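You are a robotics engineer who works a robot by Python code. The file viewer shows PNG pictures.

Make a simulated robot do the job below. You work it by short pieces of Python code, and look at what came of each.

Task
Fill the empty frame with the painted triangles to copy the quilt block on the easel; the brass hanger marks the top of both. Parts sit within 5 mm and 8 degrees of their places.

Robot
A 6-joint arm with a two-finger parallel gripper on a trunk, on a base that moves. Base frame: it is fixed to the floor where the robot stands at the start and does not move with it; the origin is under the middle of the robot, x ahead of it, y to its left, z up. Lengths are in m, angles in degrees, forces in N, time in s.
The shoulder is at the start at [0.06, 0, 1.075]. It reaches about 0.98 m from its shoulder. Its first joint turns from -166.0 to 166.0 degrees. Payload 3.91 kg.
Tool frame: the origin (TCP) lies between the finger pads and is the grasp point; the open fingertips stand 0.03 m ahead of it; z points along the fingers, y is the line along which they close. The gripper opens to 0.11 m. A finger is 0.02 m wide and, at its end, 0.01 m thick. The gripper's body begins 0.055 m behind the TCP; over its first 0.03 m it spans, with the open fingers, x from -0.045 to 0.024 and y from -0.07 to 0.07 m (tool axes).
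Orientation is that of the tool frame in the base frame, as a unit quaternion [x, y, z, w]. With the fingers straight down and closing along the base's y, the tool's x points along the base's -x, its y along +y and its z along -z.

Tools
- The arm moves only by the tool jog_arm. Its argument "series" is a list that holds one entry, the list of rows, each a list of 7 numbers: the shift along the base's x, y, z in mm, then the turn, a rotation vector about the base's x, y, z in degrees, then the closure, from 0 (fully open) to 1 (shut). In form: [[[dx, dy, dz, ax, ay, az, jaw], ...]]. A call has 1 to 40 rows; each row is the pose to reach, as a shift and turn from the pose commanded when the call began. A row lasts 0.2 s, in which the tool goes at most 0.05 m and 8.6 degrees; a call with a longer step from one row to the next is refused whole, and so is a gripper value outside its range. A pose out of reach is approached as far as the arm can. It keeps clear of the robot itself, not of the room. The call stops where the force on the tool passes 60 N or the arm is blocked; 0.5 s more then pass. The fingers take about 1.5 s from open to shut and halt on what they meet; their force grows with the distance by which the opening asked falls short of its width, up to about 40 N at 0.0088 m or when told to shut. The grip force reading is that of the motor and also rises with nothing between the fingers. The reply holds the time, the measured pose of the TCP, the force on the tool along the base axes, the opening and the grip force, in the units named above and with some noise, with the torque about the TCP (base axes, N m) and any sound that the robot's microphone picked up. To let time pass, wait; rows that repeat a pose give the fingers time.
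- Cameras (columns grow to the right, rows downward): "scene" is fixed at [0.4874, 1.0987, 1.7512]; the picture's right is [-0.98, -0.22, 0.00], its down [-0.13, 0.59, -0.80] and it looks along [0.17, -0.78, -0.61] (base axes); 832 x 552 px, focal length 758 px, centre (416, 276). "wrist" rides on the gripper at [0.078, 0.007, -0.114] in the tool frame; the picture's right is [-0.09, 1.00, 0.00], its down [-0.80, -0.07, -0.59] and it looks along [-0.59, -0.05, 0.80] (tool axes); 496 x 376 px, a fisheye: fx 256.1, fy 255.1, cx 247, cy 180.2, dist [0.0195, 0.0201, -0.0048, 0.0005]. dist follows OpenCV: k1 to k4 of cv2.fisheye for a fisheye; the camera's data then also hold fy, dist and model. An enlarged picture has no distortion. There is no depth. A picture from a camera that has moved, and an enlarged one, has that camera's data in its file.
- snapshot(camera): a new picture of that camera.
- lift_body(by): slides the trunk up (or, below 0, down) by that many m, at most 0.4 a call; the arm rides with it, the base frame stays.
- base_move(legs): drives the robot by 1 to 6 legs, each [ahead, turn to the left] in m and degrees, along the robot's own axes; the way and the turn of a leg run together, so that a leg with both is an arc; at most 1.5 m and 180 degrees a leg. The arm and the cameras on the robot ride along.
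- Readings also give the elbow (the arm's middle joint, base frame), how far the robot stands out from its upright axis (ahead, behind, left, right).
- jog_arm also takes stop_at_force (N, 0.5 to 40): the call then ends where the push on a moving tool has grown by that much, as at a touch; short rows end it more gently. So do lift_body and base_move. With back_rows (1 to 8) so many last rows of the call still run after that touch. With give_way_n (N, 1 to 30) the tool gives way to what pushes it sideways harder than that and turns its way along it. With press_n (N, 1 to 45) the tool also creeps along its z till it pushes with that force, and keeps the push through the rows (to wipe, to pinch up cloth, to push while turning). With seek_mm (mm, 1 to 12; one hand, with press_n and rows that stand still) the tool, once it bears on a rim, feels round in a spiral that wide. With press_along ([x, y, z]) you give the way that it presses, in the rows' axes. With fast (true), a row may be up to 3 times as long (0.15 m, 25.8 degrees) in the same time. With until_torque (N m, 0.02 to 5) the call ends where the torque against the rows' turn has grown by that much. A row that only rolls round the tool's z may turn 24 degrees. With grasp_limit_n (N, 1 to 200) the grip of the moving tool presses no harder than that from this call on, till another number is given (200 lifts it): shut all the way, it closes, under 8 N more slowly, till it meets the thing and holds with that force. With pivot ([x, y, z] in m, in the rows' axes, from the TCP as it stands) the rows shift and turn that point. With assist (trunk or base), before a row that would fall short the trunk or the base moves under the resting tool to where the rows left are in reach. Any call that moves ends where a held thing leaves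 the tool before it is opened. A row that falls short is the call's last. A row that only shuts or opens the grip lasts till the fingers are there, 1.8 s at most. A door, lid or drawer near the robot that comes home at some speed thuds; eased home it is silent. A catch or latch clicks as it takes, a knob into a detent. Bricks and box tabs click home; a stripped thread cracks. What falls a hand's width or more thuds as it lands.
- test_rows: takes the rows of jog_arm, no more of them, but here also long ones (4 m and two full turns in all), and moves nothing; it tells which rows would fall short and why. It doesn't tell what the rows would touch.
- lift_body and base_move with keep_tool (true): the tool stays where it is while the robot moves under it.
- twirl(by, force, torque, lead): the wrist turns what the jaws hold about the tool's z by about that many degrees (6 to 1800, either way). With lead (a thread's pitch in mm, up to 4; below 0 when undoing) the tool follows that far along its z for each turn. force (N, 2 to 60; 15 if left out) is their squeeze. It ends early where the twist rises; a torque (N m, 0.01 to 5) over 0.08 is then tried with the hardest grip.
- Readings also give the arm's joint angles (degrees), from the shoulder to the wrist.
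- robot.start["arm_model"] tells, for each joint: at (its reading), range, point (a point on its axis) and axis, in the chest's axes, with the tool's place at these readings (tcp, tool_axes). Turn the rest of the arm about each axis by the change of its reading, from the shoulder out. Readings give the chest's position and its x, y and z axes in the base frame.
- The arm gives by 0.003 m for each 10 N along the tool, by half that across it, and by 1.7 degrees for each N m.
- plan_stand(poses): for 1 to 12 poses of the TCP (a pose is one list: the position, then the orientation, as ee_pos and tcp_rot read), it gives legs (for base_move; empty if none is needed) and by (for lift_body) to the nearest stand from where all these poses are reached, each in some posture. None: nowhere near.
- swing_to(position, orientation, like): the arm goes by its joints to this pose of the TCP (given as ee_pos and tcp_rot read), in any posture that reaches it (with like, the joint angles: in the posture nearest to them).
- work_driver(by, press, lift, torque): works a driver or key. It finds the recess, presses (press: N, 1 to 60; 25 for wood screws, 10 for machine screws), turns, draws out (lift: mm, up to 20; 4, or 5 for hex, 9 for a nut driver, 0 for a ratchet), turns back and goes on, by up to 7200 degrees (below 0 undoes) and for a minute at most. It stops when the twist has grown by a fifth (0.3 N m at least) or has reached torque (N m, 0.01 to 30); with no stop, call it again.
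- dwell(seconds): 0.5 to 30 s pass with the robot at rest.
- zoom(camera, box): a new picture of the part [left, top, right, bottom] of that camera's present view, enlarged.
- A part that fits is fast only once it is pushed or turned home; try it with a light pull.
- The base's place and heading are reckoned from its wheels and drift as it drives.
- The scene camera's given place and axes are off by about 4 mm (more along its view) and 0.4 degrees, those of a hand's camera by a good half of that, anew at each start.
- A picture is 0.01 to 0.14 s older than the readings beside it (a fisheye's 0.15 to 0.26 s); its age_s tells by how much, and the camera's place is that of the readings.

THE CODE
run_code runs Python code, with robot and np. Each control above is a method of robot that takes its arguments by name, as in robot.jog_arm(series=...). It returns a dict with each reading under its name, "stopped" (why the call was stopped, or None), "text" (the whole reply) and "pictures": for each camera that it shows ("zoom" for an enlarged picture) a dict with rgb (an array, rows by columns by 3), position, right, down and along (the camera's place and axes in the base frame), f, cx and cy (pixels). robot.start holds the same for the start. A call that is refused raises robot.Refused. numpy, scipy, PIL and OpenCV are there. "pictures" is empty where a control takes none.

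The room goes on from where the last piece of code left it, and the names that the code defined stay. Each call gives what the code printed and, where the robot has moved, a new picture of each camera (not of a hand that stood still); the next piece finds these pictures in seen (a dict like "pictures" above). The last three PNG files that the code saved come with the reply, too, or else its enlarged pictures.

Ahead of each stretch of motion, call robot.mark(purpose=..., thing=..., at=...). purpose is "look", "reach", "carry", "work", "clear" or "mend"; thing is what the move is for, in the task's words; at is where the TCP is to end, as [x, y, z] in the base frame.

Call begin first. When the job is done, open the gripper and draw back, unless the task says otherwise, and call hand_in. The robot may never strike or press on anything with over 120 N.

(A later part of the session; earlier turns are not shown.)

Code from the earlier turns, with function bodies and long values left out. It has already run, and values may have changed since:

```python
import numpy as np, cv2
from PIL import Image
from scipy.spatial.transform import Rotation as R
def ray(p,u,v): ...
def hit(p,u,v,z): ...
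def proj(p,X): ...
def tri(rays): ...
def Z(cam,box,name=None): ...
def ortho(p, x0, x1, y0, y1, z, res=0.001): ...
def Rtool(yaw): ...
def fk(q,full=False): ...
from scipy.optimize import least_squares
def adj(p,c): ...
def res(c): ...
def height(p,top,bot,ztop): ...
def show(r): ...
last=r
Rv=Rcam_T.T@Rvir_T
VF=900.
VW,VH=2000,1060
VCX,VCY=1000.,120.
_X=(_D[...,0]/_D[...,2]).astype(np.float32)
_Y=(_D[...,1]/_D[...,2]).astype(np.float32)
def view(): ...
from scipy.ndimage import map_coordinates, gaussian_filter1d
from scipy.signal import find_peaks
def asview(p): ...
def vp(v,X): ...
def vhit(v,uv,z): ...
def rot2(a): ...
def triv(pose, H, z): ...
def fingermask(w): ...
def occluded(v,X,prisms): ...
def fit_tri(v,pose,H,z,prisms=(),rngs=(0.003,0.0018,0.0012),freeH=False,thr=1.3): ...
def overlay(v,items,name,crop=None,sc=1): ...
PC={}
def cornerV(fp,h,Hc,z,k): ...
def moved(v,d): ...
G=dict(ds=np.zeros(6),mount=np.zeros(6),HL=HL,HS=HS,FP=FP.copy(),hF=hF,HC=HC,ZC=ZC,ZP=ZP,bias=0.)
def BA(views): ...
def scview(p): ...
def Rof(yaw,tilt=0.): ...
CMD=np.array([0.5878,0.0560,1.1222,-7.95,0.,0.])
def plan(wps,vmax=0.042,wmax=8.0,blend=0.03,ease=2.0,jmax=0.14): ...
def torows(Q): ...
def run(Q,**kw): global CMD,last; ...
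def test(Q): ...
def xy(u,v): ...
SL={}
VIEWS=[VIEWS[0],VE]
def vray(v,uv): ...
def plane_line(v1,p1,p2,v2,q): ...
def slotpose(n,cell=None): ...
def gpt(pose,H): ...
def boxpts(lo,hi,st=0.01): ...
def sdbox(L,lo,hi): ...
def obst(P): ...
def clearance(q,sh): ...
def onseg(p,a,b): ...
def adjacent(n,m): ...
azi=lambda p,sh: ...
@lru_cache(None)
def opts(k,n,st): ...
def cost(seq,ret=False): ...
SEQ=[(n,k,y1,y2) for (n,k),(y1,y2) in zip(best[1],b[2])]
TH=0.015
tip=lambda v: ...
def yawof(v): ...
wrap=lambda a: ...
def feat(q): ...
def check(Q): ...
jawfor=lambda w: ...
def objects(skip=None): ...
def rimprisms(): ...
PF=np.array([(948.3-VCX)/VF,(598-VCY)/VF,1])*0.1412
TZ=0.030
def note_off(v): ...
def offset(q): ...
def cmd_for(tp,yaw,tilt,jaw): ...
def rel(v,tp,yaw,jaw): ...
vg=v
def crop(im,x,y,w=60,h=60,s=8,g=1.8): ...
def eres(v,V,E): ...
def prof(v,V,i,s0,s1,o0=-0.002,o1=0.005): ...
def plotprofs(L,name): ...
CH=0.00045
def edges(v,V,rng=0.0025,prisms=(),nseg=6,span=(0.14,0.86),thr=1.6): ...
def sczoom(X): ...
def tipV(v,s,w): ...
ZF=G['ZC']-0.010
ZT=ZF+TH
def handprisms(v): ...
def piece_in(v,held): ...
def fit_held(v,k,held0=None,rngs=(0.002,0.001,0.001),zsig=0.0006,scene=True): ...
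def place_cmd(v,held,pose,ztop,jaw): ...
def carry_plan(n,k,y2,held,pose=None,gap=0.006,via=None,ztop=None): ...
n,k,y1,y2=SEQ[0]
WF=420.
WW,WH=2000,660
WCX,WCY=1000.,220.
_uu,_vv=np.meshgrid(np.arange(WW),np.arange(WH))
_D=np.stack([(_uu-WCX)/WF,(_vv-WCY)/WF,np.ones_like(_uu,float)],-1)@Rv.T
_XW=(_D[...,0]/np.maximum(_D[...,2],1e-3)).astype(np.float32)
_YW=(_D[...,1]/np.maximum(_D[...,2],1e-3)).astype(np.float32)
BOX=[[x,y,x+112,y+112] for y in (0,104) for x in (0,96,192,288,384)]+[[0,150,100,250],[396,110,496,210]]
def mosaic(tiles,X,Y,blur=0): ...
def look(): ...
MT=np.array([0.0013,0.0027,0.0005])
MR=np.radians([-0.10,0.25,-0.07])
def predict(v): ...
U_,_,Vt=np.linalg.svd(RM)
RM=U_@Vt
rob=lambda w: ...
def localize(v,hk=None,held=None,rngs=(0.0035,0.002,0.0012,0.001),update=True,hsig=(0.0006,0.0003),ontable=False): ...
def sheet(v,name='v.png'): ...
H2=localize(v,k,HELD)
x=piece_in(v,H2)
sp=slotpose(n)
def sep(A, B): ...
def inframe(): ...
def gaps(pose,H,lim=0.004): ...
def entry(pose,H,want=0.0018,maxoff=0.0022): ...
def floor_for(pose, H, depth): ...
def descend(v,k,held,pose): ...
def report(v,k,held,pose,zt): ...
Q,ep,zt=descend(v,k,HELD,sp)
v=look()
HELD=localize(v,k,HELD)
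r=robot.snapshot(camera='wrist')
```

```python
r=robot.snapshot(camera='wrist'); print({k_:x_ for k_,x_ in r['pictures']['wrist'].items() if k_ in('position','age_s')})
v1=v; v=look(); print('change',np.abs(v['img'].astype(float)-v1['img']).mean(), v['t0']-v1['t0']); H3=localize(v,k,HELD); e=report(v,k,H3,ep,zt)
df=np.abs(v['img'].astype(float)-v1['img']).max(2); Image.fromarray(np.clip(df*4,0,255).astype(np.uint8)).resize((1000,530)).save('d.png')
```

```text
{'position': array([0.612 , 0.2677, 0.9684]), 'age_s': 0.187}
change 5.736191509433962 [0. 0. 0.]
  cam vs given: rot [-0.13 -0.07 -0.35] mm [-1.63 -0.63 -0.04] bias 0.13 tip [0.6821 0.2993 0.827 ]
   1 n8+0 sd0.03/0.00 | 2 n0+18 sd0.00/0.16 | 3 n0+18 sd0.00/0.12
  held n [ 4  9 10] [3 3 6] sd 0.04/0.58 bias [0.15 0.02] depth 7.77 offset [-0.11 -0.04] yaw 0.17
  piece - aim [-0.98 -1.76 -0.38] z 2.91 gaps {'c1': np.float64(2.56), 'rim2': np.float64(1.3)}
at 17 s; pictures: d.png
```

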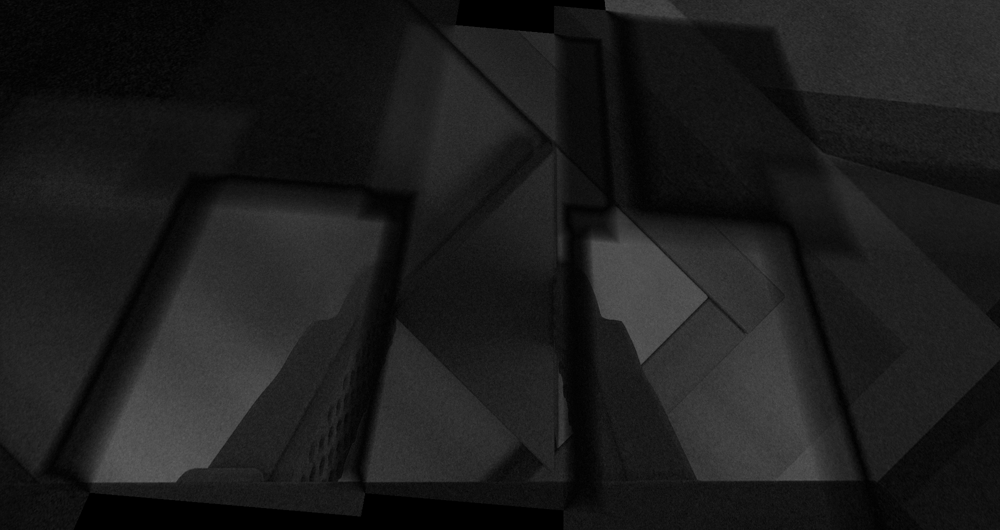

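```python
def dwell(s=0.5):
    global last
    last=robot.dwell(seconds=s); print('t',last['clock'],'err',((np.array(last['ee_pos'])-CMD[:3])*1000).round(1),'F',last['force'])
dwell(); v=look(); H3=localize(v,k,HELD); e=report(v,k,H3,ep,zt)
```

```text
t 17.7 err [ 1.4  1.1 -1.8] F [-0.3, -0.4, -0.4]
  cam vs given: rot [-0.08 -0.11 -0.23] mm [-1.45 -1.06 -0.88] bias 0.09 tip [0.6822 0.2992 0.8263]
   1 n8+0 sd0.01/0.00 | 2 n0+18 sd0.00/0.08 | 3 n0+18 sd0.00/0.06
  held n [ 4  9 10] [3 3 6] sd 0.03/0.64 bias [0.13 0.03] depth 7.86 offset [-0.17 -0.05] yaw 0.19
  piece - aim [-0.96 -1.93 -0.25] z 2.32 gaps {'c1': np.float64(2.83), 'rim2': np.float64(1.44)}
at 18 s; pictures: scene, wrist, 175_zoom.png, 176_zoom.png, 177_zoom.png
```

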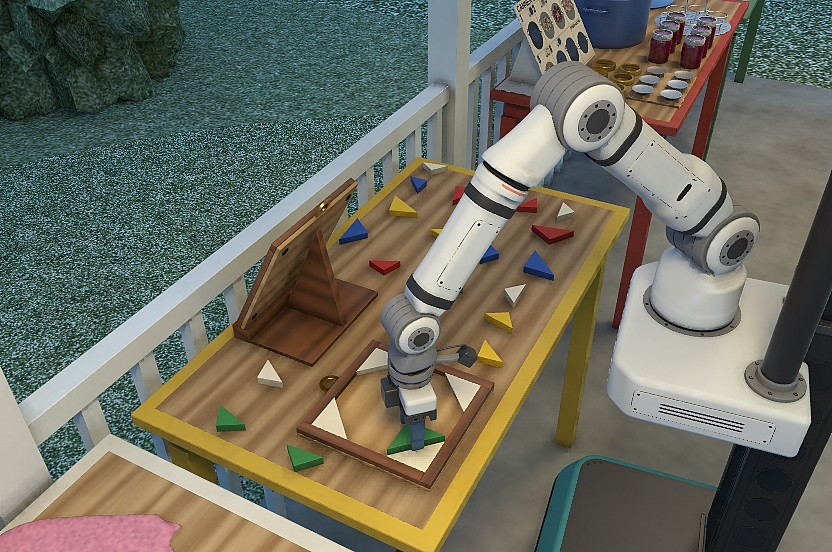

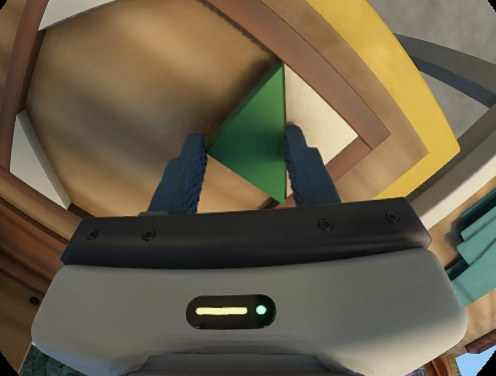

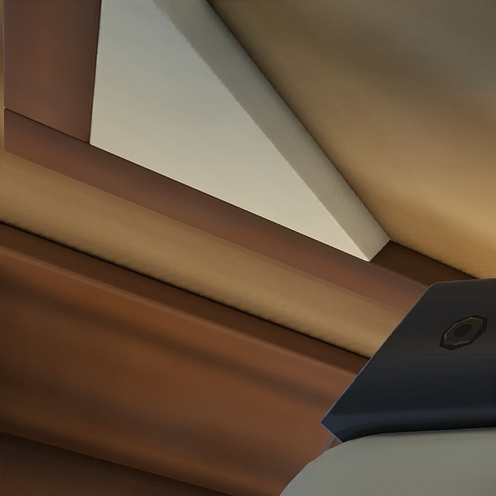

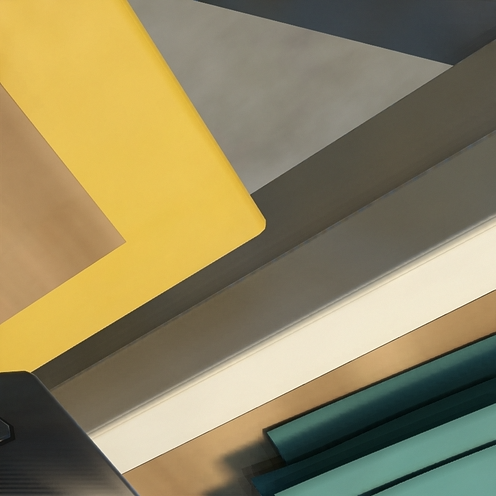

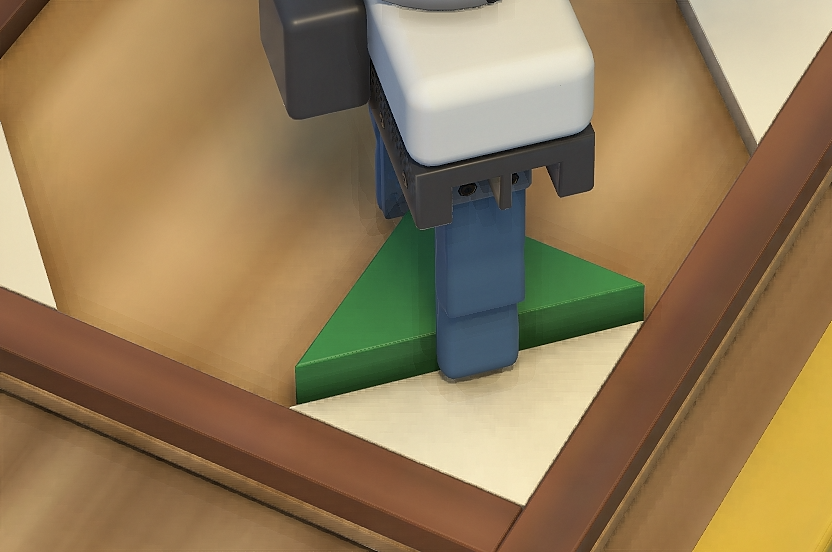

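```python
print('tip-CMD',((tip(v)-CMD[:3]+[0,0,TZ])*1000).round(2),wrap(yawof(v)-CMD[3]),' grip view',((tip(vg)-vg['cmd'][:3]+[0,0,TZ])*1000).round(2),wrap(yawof(vg)-vg['cmd'][3]))
sv=v['sv']; V,Es=sv['items'][0]; print(Es[:,0],eres(sv,V,Es).round(2))
Vc=objects()[1]; Ec=edges(sv,Vc,0.002,thr=3); print(Ec[:,0],eres(sv,Vc,Ec).round(2))
print(R.from_matrix(v['R']@RM.T@Rof(*CMD[3:5]).as_matrix().T).as_rotvec(degrees=True))
overlay(sv,[(V,Es),(Vc,Ec)],'s.png',(270,180,670,520),3.5)
```

```text
tip-CMD [1.29 1.7  1.56] -0.37015866307848455  grip view [0.27 2.49 0.06] -0.1798367916038046
[0. 0. 0. 1. 1. 1. 2. 2. 2. 2. 2. 2.] [-0.68 -0.7  -0.7   0.    0.02  0.04 -0.01 -0.43 -0.02 -0.4  -0.41 -0.45]
[0. 0. 0. 0. 0. 1. 1. 1. 1. 1. 1. 2. 2. 2. 2. 2. 2.] [ 0.08  0.07  0.07  0.04  0.02  0.14  0.13  0.11  0.18  0.16  0.05  0.01
  0.02  0.01 -0.   -0.03 -0.06]
[-0.166409   -0.17958894 -0.37000667]
at 18 s; pictures: s.png
```

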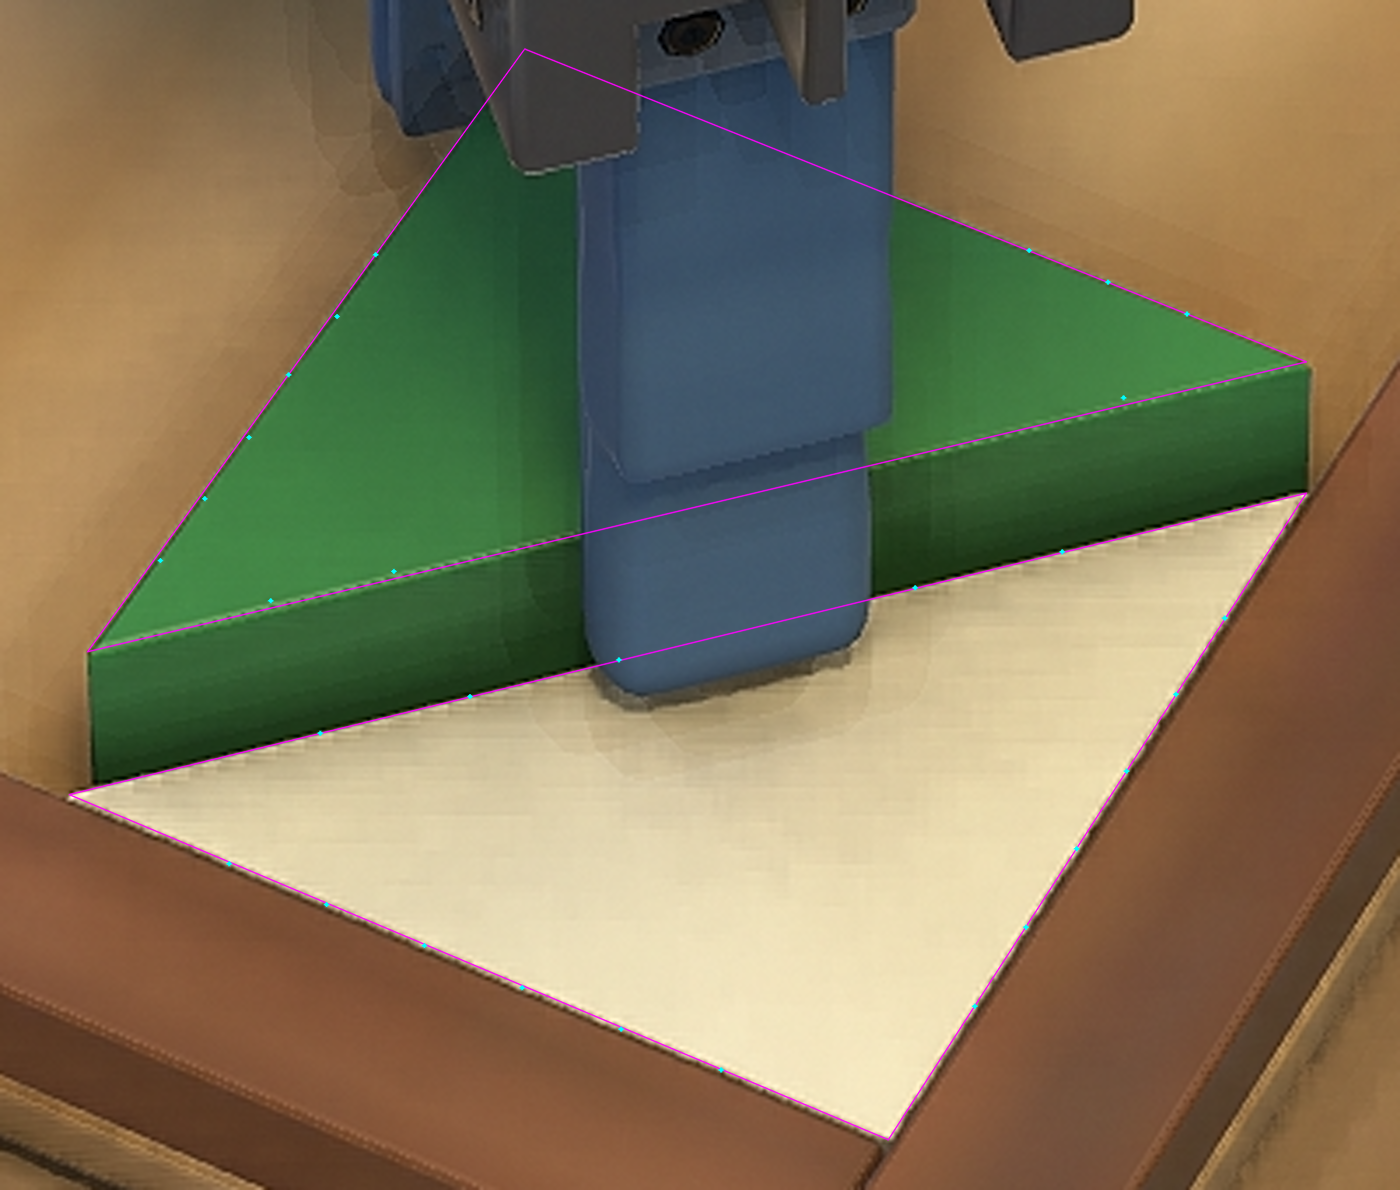

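```python
def edges(v,V,rng=0.0025,prisms=(),nseg=6,span=(0.14,0.86),thr=1.6):
    c=CH; out=[]
    if 'imf' not in v: v['imf']=v['img'].astype(np.float32)
    if 'ok' not in v: v['ok']=v['valid']&~fingermask(v['w']) if 'w' in v else v['valid']
    for i in range(len(V)):
        A,B=V[i],V[(i+1)%len(V)]; e=B-A; n=np.array([e[1],-e[0],0]); n/=np.linalg.norm(n)
        M=(A+B)/2; te=vp(v,B)-vp(v,A); te/=np.linalg.norm(te); dn=vp(v,M+n*0.001)-vp(v,M); sc=abs(dn[0]*te[1]-dn[1]*te[0])*1000
        ou=c*max(0,-n@(M-v['t'])/(v['t'][2]-M[2])); dl=c+ou; coarse=sc<3500 or 'w' not in v
        step=0.33/sc; off=np.arange(-rng-c-3/sc,rng+ou+3/sc,step); bs=np.linspace(*span,nseg+1)
        for k in range(nseg):
            s=np.linspace(bs[k],bs[k+1],20); X=A+s[:,None,None]*e+off[None,:,None]*n; uv=vp(v,X)
            iu=np.round(uv).astype(int); h,w=v['ok'].shape
            if iu.min()<1 or iu[...,0].max()>w-2 or iu[...,1].max()>h-2: continue
            if not v['ok'][iu[...,1],iu[...,0]].all(): continue
            if len(prisms) and occluded(v,X[::19,::6],prisms).any(): continue
            pr=cv2.remap(v['imf'],uv[...,0].astype(np.float32),uv[...,1].astype(np.float32),cv2.INTER_CUBIC).mean(0)
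            g=np.linalg.norm(gaussian_filter1d(pr,2.4 if coarse else 1.6,axis=0,order=1,mode='nearest'),axis=1)*3
            pk,_=find_peaks(g,height=thr)
            pk=[j for j in pk if g[j]>=0.4*g[max(j-10,0):j+10].max() and g[j]>=0.07*g.max() and 4<j<len(g)-5]
            if not len(pk): continue
            pos=[off[j]+step*0.5*(g[j-1]-g[j+1])/(g[j-1]-2*g[j]+g[j+1]) for j in pk]; sec=[]
            if coarse:
                p=max([(g[j],p) for j,p in zip(pk,pos) if p-pos[0]<dl+0.6/sc])[1]; oa=ob=p-ou*0.4
            else:
                sec=[p for p in pos[1:] if abs(p-pos[0]-dl)<max(0.4*dl,0.9/sc)]
                if sec: oa=ob=((pos[0]+c)+(min(sec,key=lambda p:abs(p-pos[0]-dl))-ou))/2
                else: oa,ob=pos[0]-ou,pos[0]+c
            Pm=A+s.mean()*e; out.append((i,*vp(v,Pm+oa*n),*vp(v,Pm+ob*n),bool(sec)))
    return np.array(out).reshape(-1,6)
HELD=localize(v,k,HELD); e=report(v,k,HELD,sp,zt)
q=place_cmd(v,HELD,sp,zt,CMD[5]); print(((q-CMD)[:4]*[1000,1000,1000,1]).round(2))
r=run(np.array([(CMD+q)/2,q,q,q]),stop_at_force=5); v=look(); HELD=localize(v,k,HELD); e=report(v,k,HELD,sp,zt); sheet(v)
print('tip-CMD',((tip(v)-CMD[:3]+[0,0,TZ])*1000).round(2),wrap(yawof(v)-CMD[3]))
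```

```text
cam vs given: rot [-0.1  -0.1  -0.23] mm [-1.43 -0.97 -0.88] bias 0.09 tip [0.6822 0.2993 0.8263]
   1 n8+0 sd0.01/0.00 | 2 n0+18 sd0.00/0.07 | 3 n0+18 sd0.00/0.06
  held n [ 4  9 10] [3 3 6] sd 0.04/0.05 bias [0.14 0.05] depth 7.85 offset [-0.15 -0.05] yaw 0.20
  piece - aim [-0.66 -2.29 -0.24] z 2.29 gaps {'c1': np.float64(2.8), 'rim2': np.float64(1.44)}
[ 0.74  2.34 -2.29  0.24]
t 18.7 rows 4 stopped None err [1.4 1.4 0.6] [-0.19 -0.17 -0.01] F [0.0, 0.0, -0.6] w 0.0474 15.1 q [-44.1, 42.8, 0.0, 103.1, -0.5, 34.0, 6.7] chest z 1.0755
   ['mean force: [-0.39, -0.09, -0.15]', "joints allow a turn about the tool's z of: [160.0, -180.0]"]
  cam vs given: rot [-0.18 -0.1  -0.14] mm [-1.03 -1.9  -0.76] bias 0.09 tip [0.6837 0.302  0.824 ]
   1 n8+0 sd0.00/0.00 | 2 n0+18 sd0.00/0.09 | 3 n0+18 sd0.00/0.07
  held n [ 4  9 10] [3 3 6] sd 0.05/0.03 bias [0.15 0.06] depth 7.92 offset [-0.13  0.03] yaw 0.31
  piece - aim [0.55 0.38 0.36] z 0.03 gaps {'c1': np.float64(0.98), 'rim1': np.float64(0.89), 'rim2': np.float64(2.26)}
tip-CMD [1.99 2.11 1.5 ] -0.11664824485737313
at 19 s; pictures: scene, wrist, v.png
```

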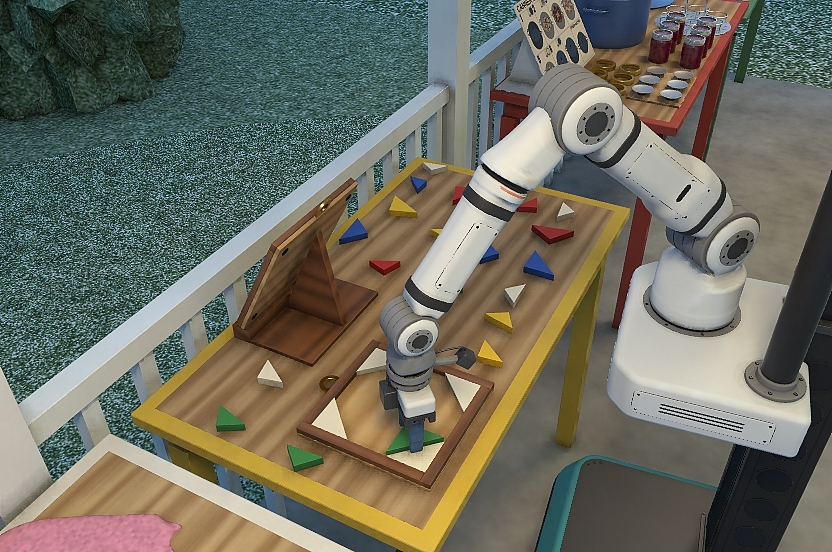

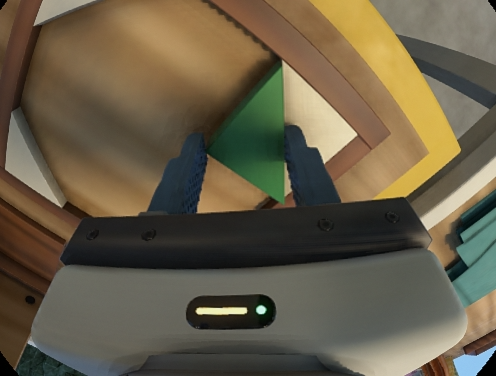

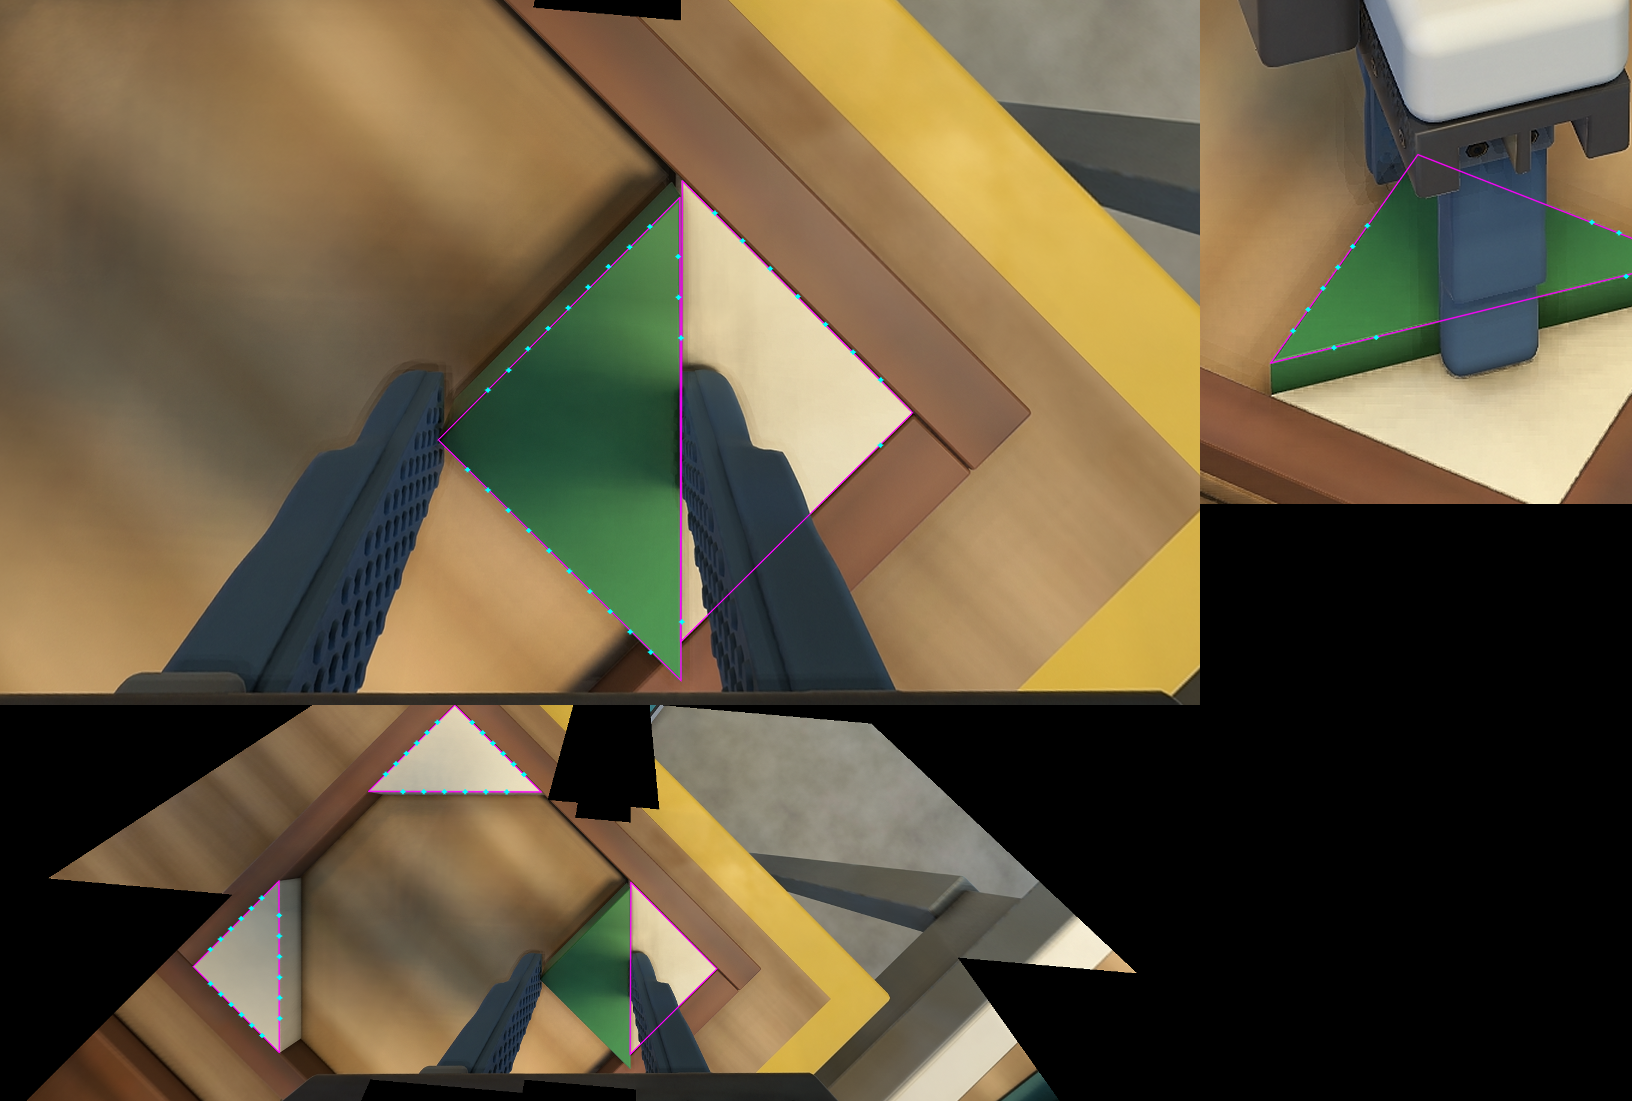

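```python
def tipoff(v): print('  tip-CMD',((tip(v)-CMD[:3]+TZ*-Rof(*CMD[3:5]).as_matrix()[:,2])*1000).round(2),R.from_matrix(v['R']@RM.T@Rof(*CMD[3:5]).as_matrix().T).as_rotvec(degrees=True).round(2))
tipoff(v); dwell(0.6); v=look(); HELD=localize(v,k,HELD); e=report(v,k,HELD,sp,zt); tipoff(v); print(last['joint angles'],last['robot x, y, heading'],last['chest position']); sheet(v)
```

```text
tip-CMD [1.99 2.11 1.5 ] [-0.22 -0.14 -0.12]
t 19.3 err [1.4 1.4 0.7] F [0.3, -0.4, -0.8]
  cam vs given: rot [-0.17 -0.11 -0.14] mm [-1.08 -2.06 -0.62] bias 0.09 tip [0.6835 0.3018 0.8242]
   1 n8+0 sd0.01/0.00 | 2 n0+18 sd0.00/0.10 | 3 n0+18 sd0.00/0.06
  held n [ 4  9 10] [3 3 6] sd 0.04/0.04 bias [0.14 0.06] depth 7.89 offset [-0.16 -0.02] yaw 0.23
  piece - aim [0.46 0.2  0.28] z 0.17 gaps {'c1': np.float64(1.16), 'rim1': np.float64(1.13), 'rim2': np.float64(2.17)}
  tip-CMD [1.87 1.97 1.66] [-0.21 -0.16 -0.12]
[-44.1, 42.8, 0.0, 103.1, -0.5, 34.0, 6.7] [0.1912, -0.0066, -7.8] [0.1895, -0.0076, 1.0755]
at 19 s; pictures: scene, wrist, v.png
```

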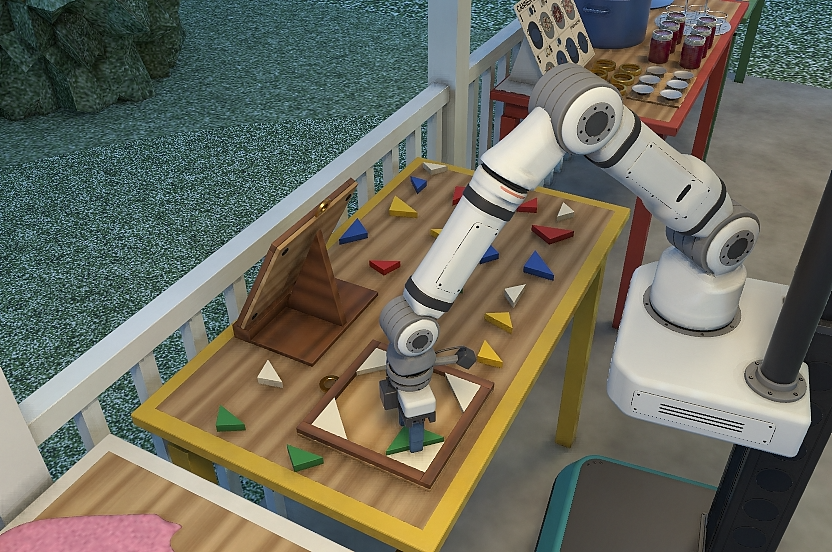

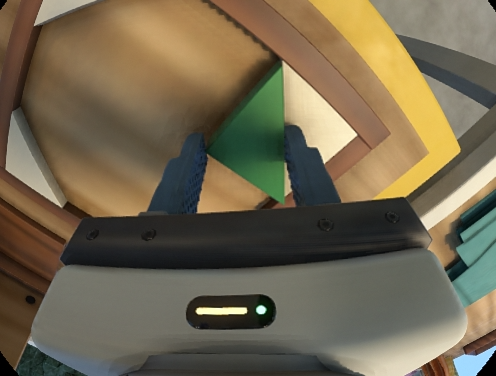

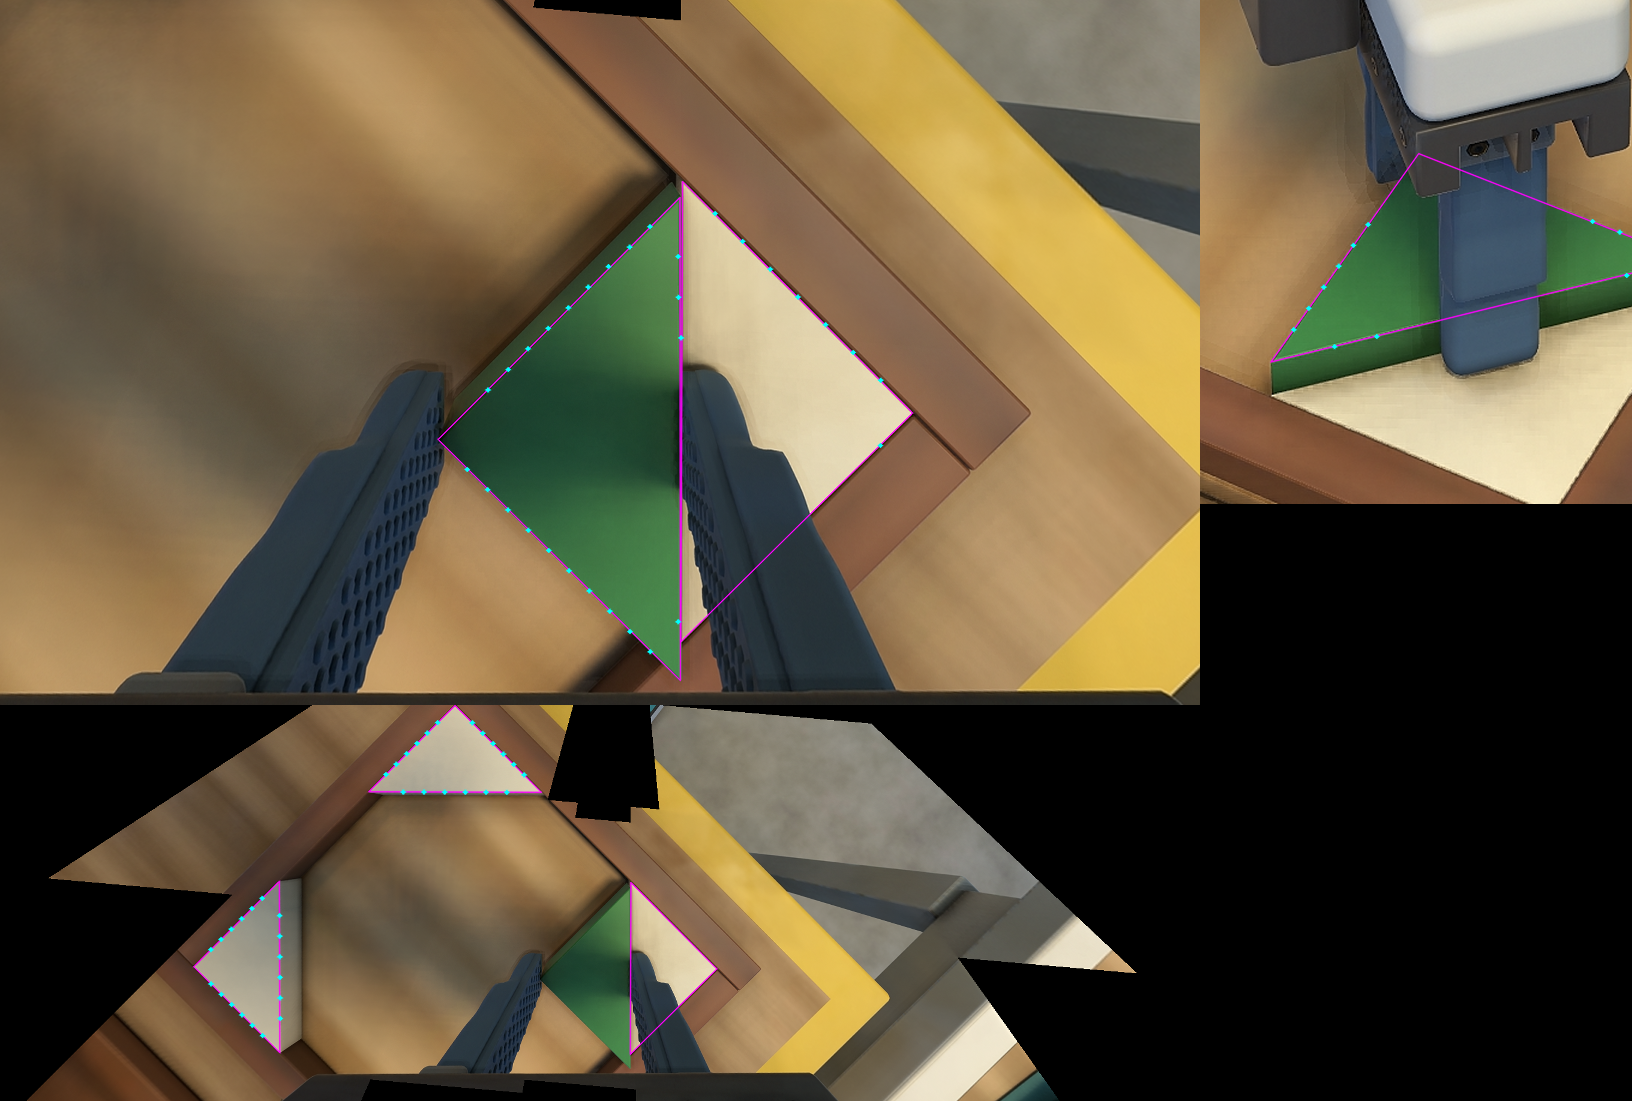

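```python
from scipy.optimize import linprog
Hof=lambda n:G['HL'] if SL[n]['sz']=='L' else G['HS']
def sepax(A,B):
    # best axis n with gap, n pointing from B to A; constraint: gap + n.(dA-dB)
    best=(-1e9,None)
    for P,Q_,sg in((A,B,-1),(B,A,1)):
        e=np.roll(P,-1,0)-P; n=np.c_[e[:,1],-e[:,0]]/np.linalg.norm(e,axis=1)[:,None]; g=(((Q_[None]-P[:,None])*n[:,None]).sum(2)).min(1); i=g.argmax()
        if g[i]>best[0]+1e-9: best=(g[i],sg*n[i])
    return best
def layout(order,gmin=0.55,fmax=1.6,emax=2.2,cmax=2.0,fixed=None):
    fixed=[B for B,_ in inframe().values()] if fixed is None else fixed
    N=len(order); P=[triv(slotpose(n),Hof(n),0)[:,:2] for n in order]; nv=10*N+1; A=[];b=[]
    def row(items,rhs):
        a=np.zeros(nv)
        for i,c in items: a[i]+=c
        A.append(a); b.append(rhs)
    for j in range(N):
        f,e,c,af,ae,sl=10*j,10*j+2,10*j+4,10*j+5,10*j+7,10*j+9
        for i,B in [(None,B) for B in fixed]+[(i,P[i]) for i in range(j)]:
            g,n_=sepax(P[j],B); g*=1000
            if g>7: continue
            oth=[] if i is None else [(10*i,n_[0]),(10*i+1,n_[1])]
            row([(f,-n_[0]),(f+1,-n_[1]),(sl,-1)]+oth,g-gmin); row([(e,-n_[0]),(e+1,-n_[1]),(c,1)]+oth,g)
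        for d_ in(0,1):
            for s_ in(1,-1): row([(f+d_,s_),(af+d_,-1)],0); row([(e+d_,s_),(f+d_,-s_),(ae+d_,-1)],0)
        row([(nv-1,1),(c,-1)],0)
    cst=np.r_[np.tile([0,0,0,0,-1,0.06,0.06,0.06,0.06,30],N),-8]
    bd=[(-fmax,fmax)]*2+[(-5,5)]*2+[(None,cmax)]+[(0,None)]*2+[(0,emax)]*2+[(0,None)]
    s=linprog(cst,A_ub=np.array(A),b_ub=b,bounds=bd*N+[(None,None)],method='highs'); X=s.x[:-1].reshape(N,10)
    return X,s.x[-1]
order=[s_[0] for s_ in SEQ]; X,cm=layout(order); print(cm)
for n_,x_ in zip(order,X): print(n_,'final',x_[:2].round(2),'entry',(x_[2:4]-x_[:2]).round(2),'clear',x_[4].round(2))
```

```text
1.5737466126172996
corG final [-0.79  0.26] entry [ 1.02 -0.88] clear 2.0
corB final [ 0.65 -0.  ] entry [-0.88  0.63] clear 2.0
corR final [-0.    0.65] entry [-0.63 -0.88] clear 2.0
corY final [-0.19 -0.75] entry [0.82 0.99] clear 2.0
creamY final [-0.1  -0.06] entry [ 0.8  -0.96] clear 1.57
creamG final [-0.  0.] entry [-1.01 -0.7 ] clear 1.57
sideSG final [-0. -0.] entry [ 1.32 -1.05] clear 2.0
sideSY final [-0.64  0.12] entry [1.46 0.15] clear 2.0
sideSR final [-0. -0.] entry [-1.35 -1.62] clear 2.0
sideLG final [-0.15  0.93] entry [-0.23 -1.68] clear 2.0
sideLY final [-0.89 -0.  ] entry [ 1.71 -0.34] clear 2.0
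midY final [-1.13  0.18] entry [1.04 0.08] clear 2.0
sideSB final [-0.23 -0.44] entry [0.   1.41] clear 2.0
creamB final [-0. -0.] entry [1.01 0.7 ] clear 1.57
creamR final [-0.   -0.31] entry [-0.7   1.32] clear 1.57
sideLB final [-0.   -0.94] entry [0.23 1.95] clear 2.0
midB final [-0.42 -0.67] entry [0.2  0.52] clear 2.0
midG final [-0.31  0.65] entry [ 0.  -0.4] clear 2.0
sideLR final [ 0.77 -0.  ] entry [-1.42  0.13] clear 2.0
midR final [-0. -0.] entry [0.04 0.  ] clear 2.0
at 19 s; pictures: none, as the robot has not moved
```

```python
aim=sp+np.r_[X[0,:2]/1000,0]
q=place_cmd(v,HELD,aim,zt,CMD[5]); q=CMD+(q-CMD)*0.85; print(((q-CMD)[:4]*[1000,1000,1000,1]).round(2))
r=run(np.array([q,q,q]),stop_at_force=5); v=look(); HELD=localize(v,k,HELD); e=report(v,k,HELD,aim,zt); tipoff(v)
def scene_measure(ks,save=None,rngs=(0.002,0.0012,0.001)):
    tiles=[]
    for k_ in ks:
        pc=PC[k_]; sv=sczoom(triv(pc['pose'],pc['H'],pc['z']).mean(0)); x=pc['pose'].copy(); x0=x.copy(); pr=HP_now()
        for rg in rngs:
            E=edges(sv,triv(x,pc['H'],pc['z']),rg,pr,nseg=8,span=(0.1,0.9),thr=3)
            x=least_squares(lambda y:np.r_[rob((eres(sv,triv(y,pc['H'],pc['z']),E)-0.05)/(rg*120)),(y-x0)/[0.001,0.001,0.02]],x,x_scale='jac').x
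        rs=eres(sv,triv(x,pc['H'],pc['z']),E); cnt=np.bincount(E[:,0].astype(int),minlength=3)
        print('  scene',k_,cnt,'mean %.2f sd %.2f'%(np.median(rs),1.48*np.median(abs(rs-np.median(rs)))) if len(rs) else '','moved',((x-x0)*[1000,1000,57.3]).round(2))
        if (cnt>=2).sum()>=2: pc['pose']=x; pc['sig']=0.0002
        if save: overlay(sv,[(triv(x,pc['H'],pc['z']),E)],save)
def HP_now():
    u=dict(cmd=CMD,w=last['gripper_width']+0.0017); u['R']=Rof(*CMD[3:5]).as_matrix()@RM; u['t']=CMD[:3]+TZ*Rof(*CMD[3:5]).as_matrix()[:,2]+OFF-u['R']@PF; return handprisms(u)
def release(v,k,n,held,thing):
    global OFF
    OFF=tip(v)-CMD[:3]-TZ*Rof(*CMD[3:5]).as_matrix()[:,2]
    x=piece_in(v,held); PC[k].update(pose=x[:3],z=ZT,where='frame',slot=n,sig=0.001)
    o=CMD.copy(); o[5]=jawfor(PC[k]['H']+0.006); u1=o.copy(); u1[2]+=0.006; u2=o.copy(); u2[2]+=0.02
    robot.mark(purpose='clear',thing=thing,at=[*map(float,u2[:3])]); run(np.array([o,u1,u2]))
if abs(e[:2]).max()<0.6:
    release(v,k,n,HELD,'large green triangle'); scene_measure([k],'s.png'); print('  final - aim',((PC[k]['pose']-aim)*[1000,1000,57.3]).round(2))
```

```text
[-1.15 -0.   -0.14 -0.24]
t 20.1 rows 3 stopped None err [ 1.   1.3 -1.7] [-0.19 -0.17  0.22] F [0.1, -0.4, -0.7] w 0.0474 15.7 q [-44.2, 42.7, 0.0, 103.5, -0.5, 33.7, 6.8] chest z 1.0755
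   ['mean force: [0.81, -0.35, -0.65]', "joints allow a turn about the tool's z of: [160.0, -180.0]"]
  cam vs given: rot [-0.14 -0.08  0.01] mm [-0.74 -1.74  0.29] bias 0.09 tip [0.6817 0.3013 0.8238]
   1 n8+0 sd0.02/0.00 | 2 n0+18 sd0.00/0.08 | 3 n0+18 sd0.00/0.08
  held n [ 4  9 10] [3 3 6] sd 0.03/0.05 bias [0.15 0.06] depth 7.90 offset [-0.18 -0.01] yaw 0.20
  piece - aim [-0.59 -0.54  0.24] z -0.16 gaps {'c1': np.float64(0.7), 'rim1': np.float64(2.11), 'rim2': np.float64(0.5)}
  tip-CMD [1.19 1.48 1.47] [-0.21 -0.21  0.11]
t 21.5 rows 3 stopped None err [0.6 0.4 0.1] [-0.16 -0.28  0.22] F [-0.3, -0.1, 0.4] w 0.0539 0.0 q [-44.2, 40.6, 0.0, 103.5, -0.5, 35.7, 6.7] chest z 1.0756
   ["joints allow a turn about the tool's z of: [160.0, -180.0]"]
  scene GL1 [5 3 8] mean 0.10 sd 0.05 moved [ 0.34 -0.23  0.1 ]
  final - aim [-2.5000e-01 -7.8000e-01  3.6037e+02]
at 22 s; pictures: scene, wrist, s.png
```

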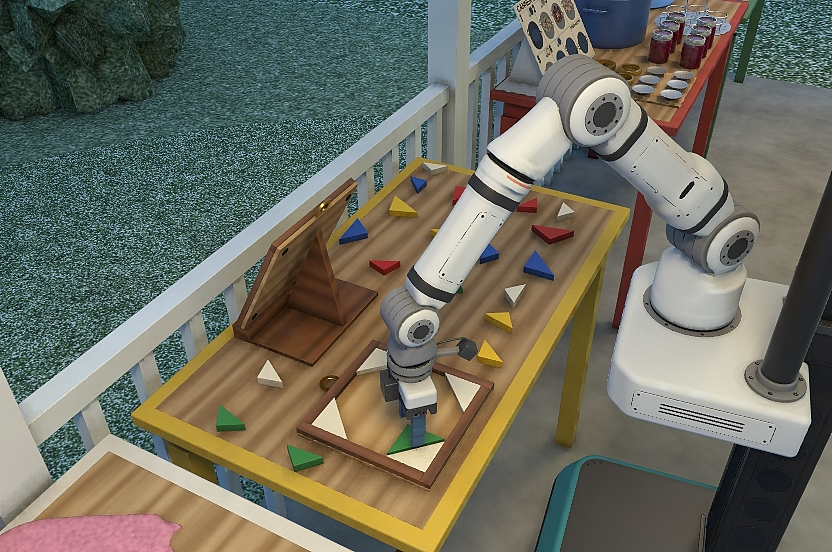

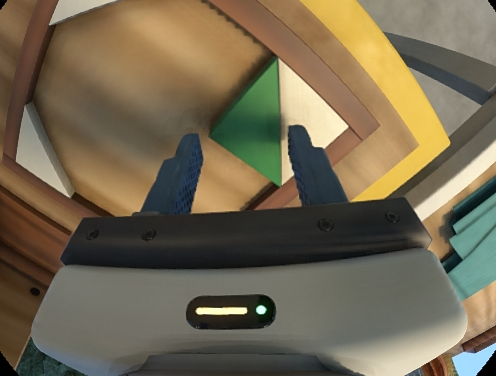

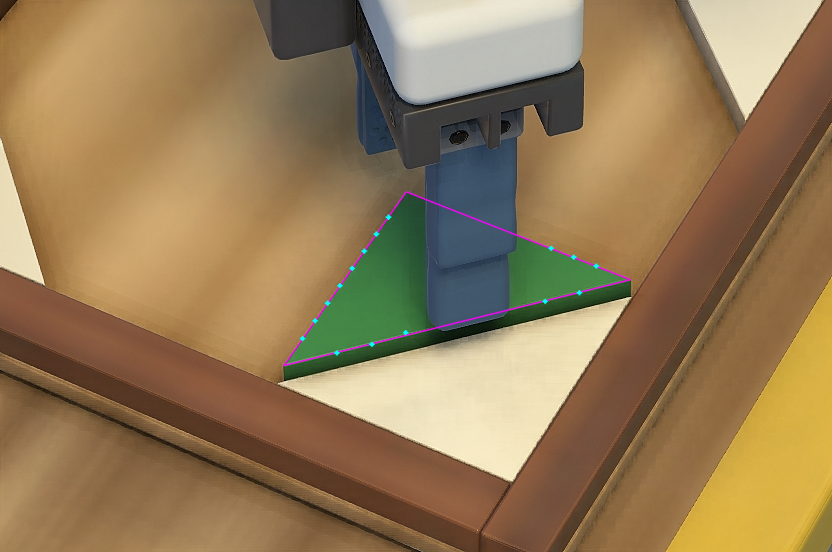

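```python
v=look(); PC[k]['sig']=0.0006; localize(v); tipoff(v); print(gaps(PC[k]['pose'],PC[k]['H'])); sheet(v)
def pose_err(k): 
    e=(PC[k]['pose']-slotpose(PC[k]['slot']))*[1000,1000,57.296]; e[2]=wrap(e[2]); return e.round(2)
print(pose_err(k))
OFF=np.array([0.0012,0.0019,0.001])
def cmd_for(tp,yaw,tilt,jaw): return np.r_[tp-TZ*Rof(yaw,tilt).as_matrix()[:,2]-OFF,yaw+0.1,tilt,jaw]
GRIP=0.0055
NAME=lambda k:('large ' if k[1]=='L' else 'small ')+dict(G='green',B='blue',R='red',Y='yellow',C='cream')[k[0]]+' triangle'
def reach(i,via=None,tilt=0,go=True):
    global v
    n,k,y1,y2=SEQ[i]; pc=PC[k]; yaw=y1+(np.degrees(pc['pose'][2])-y1)%180-90
    hov=cmd_for(np.r_[gpt(pc['pose'],pc['H']),pc['z']+0.012],yaw,tilt,jawfor(pc['H']+0.016))
    up=CMD.copy(); up[2]=max(CMD[2]+0.005,ZT+TZ+0.04); dn=hov.copy(); dn[2]=ZT+TZ+0.04
    Q=plan([up]+(via or [])+[dn,hov],blend=0.03,ease=2.5); Q=np.vstack([Q,Q[-1]])
    if not check(Q) or not go: return Q
    robot.mark(purpose='reach',thing=NAME(k),at=[*map(float,hov[:2]),float(hov[2]-0.0175)])
    run(Q); v=look(); PC[k]['sig']=0.0004; localize(v); tipoff(v)
    print('  to grasp',((np.r_[gpt(pc['pose'],pc['H']),pc['z']-GRIP]-tip(v))*1000).round(2)); sheet(v)
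reach(1)
```

```text
cam vs given: rot [-0.08 -0.06 -0.01] mm [ 0.21 -0.96 -3.85] bias 0.13 tip [0.6821 0.3017 0.8402]
   GL1 n21+0 sd0.07/0.00 | 1 n7+0 sd0.02/0.00 | 2 n0+18 sd0.00/0.13 | 3 n0+18 sd0.00/0.05
  tip-CMD [ 1.58  1.8  -2.19] [-0.12 -0.14  0.12]
{'GL1': np.float64(-47.81), 'c1': np.float64(1.29), 'rim1': np.float64(2.37), 'rim2': np.float64(0.97)}
[-0.93 -0.63  0.16]
rows 18 min clearance 0.198 reach 0.333 0.535 roll 6.0 25.0
t 25.4 rows 18 stopped None err [2.7 0.4 0.4] [ 0.04 -0.16  0.1 ] F [0.1, 0.8, 0.2] w 0.0634 0.1 q [27.7, 28.0, 0.0, 136.7, 0.2, 15.2, 24.3] chest z 1.0756
   ["joints allow a turn about the tool's z of: [150.0, -200.0]"]
  cam vs given: rot [ 0.02 -0.03 -0.13] mm [-1.46 -0.15 -0.06] bias 0.09 tip [ 0.5384 -0.2217  0.8298]
   GL2 n1+14 sd0.07/0.16 | Ys2 n0+9 sd0.00/0.28 | Cs2 n17+3 sd0.02/0.13 d[0.17, -0.05, -0.08] | BL1 n21+0 sd0.03/0.00 d[0.27, 0.06, 0.01]
  tip-CMD [2.62 2.09 1.17] [ 0.03 -0.06 -0.16]
  to grasp [ -1.15  -0.13 -17.67]
at 25 s; pictures: scene, wrist, v.png
```

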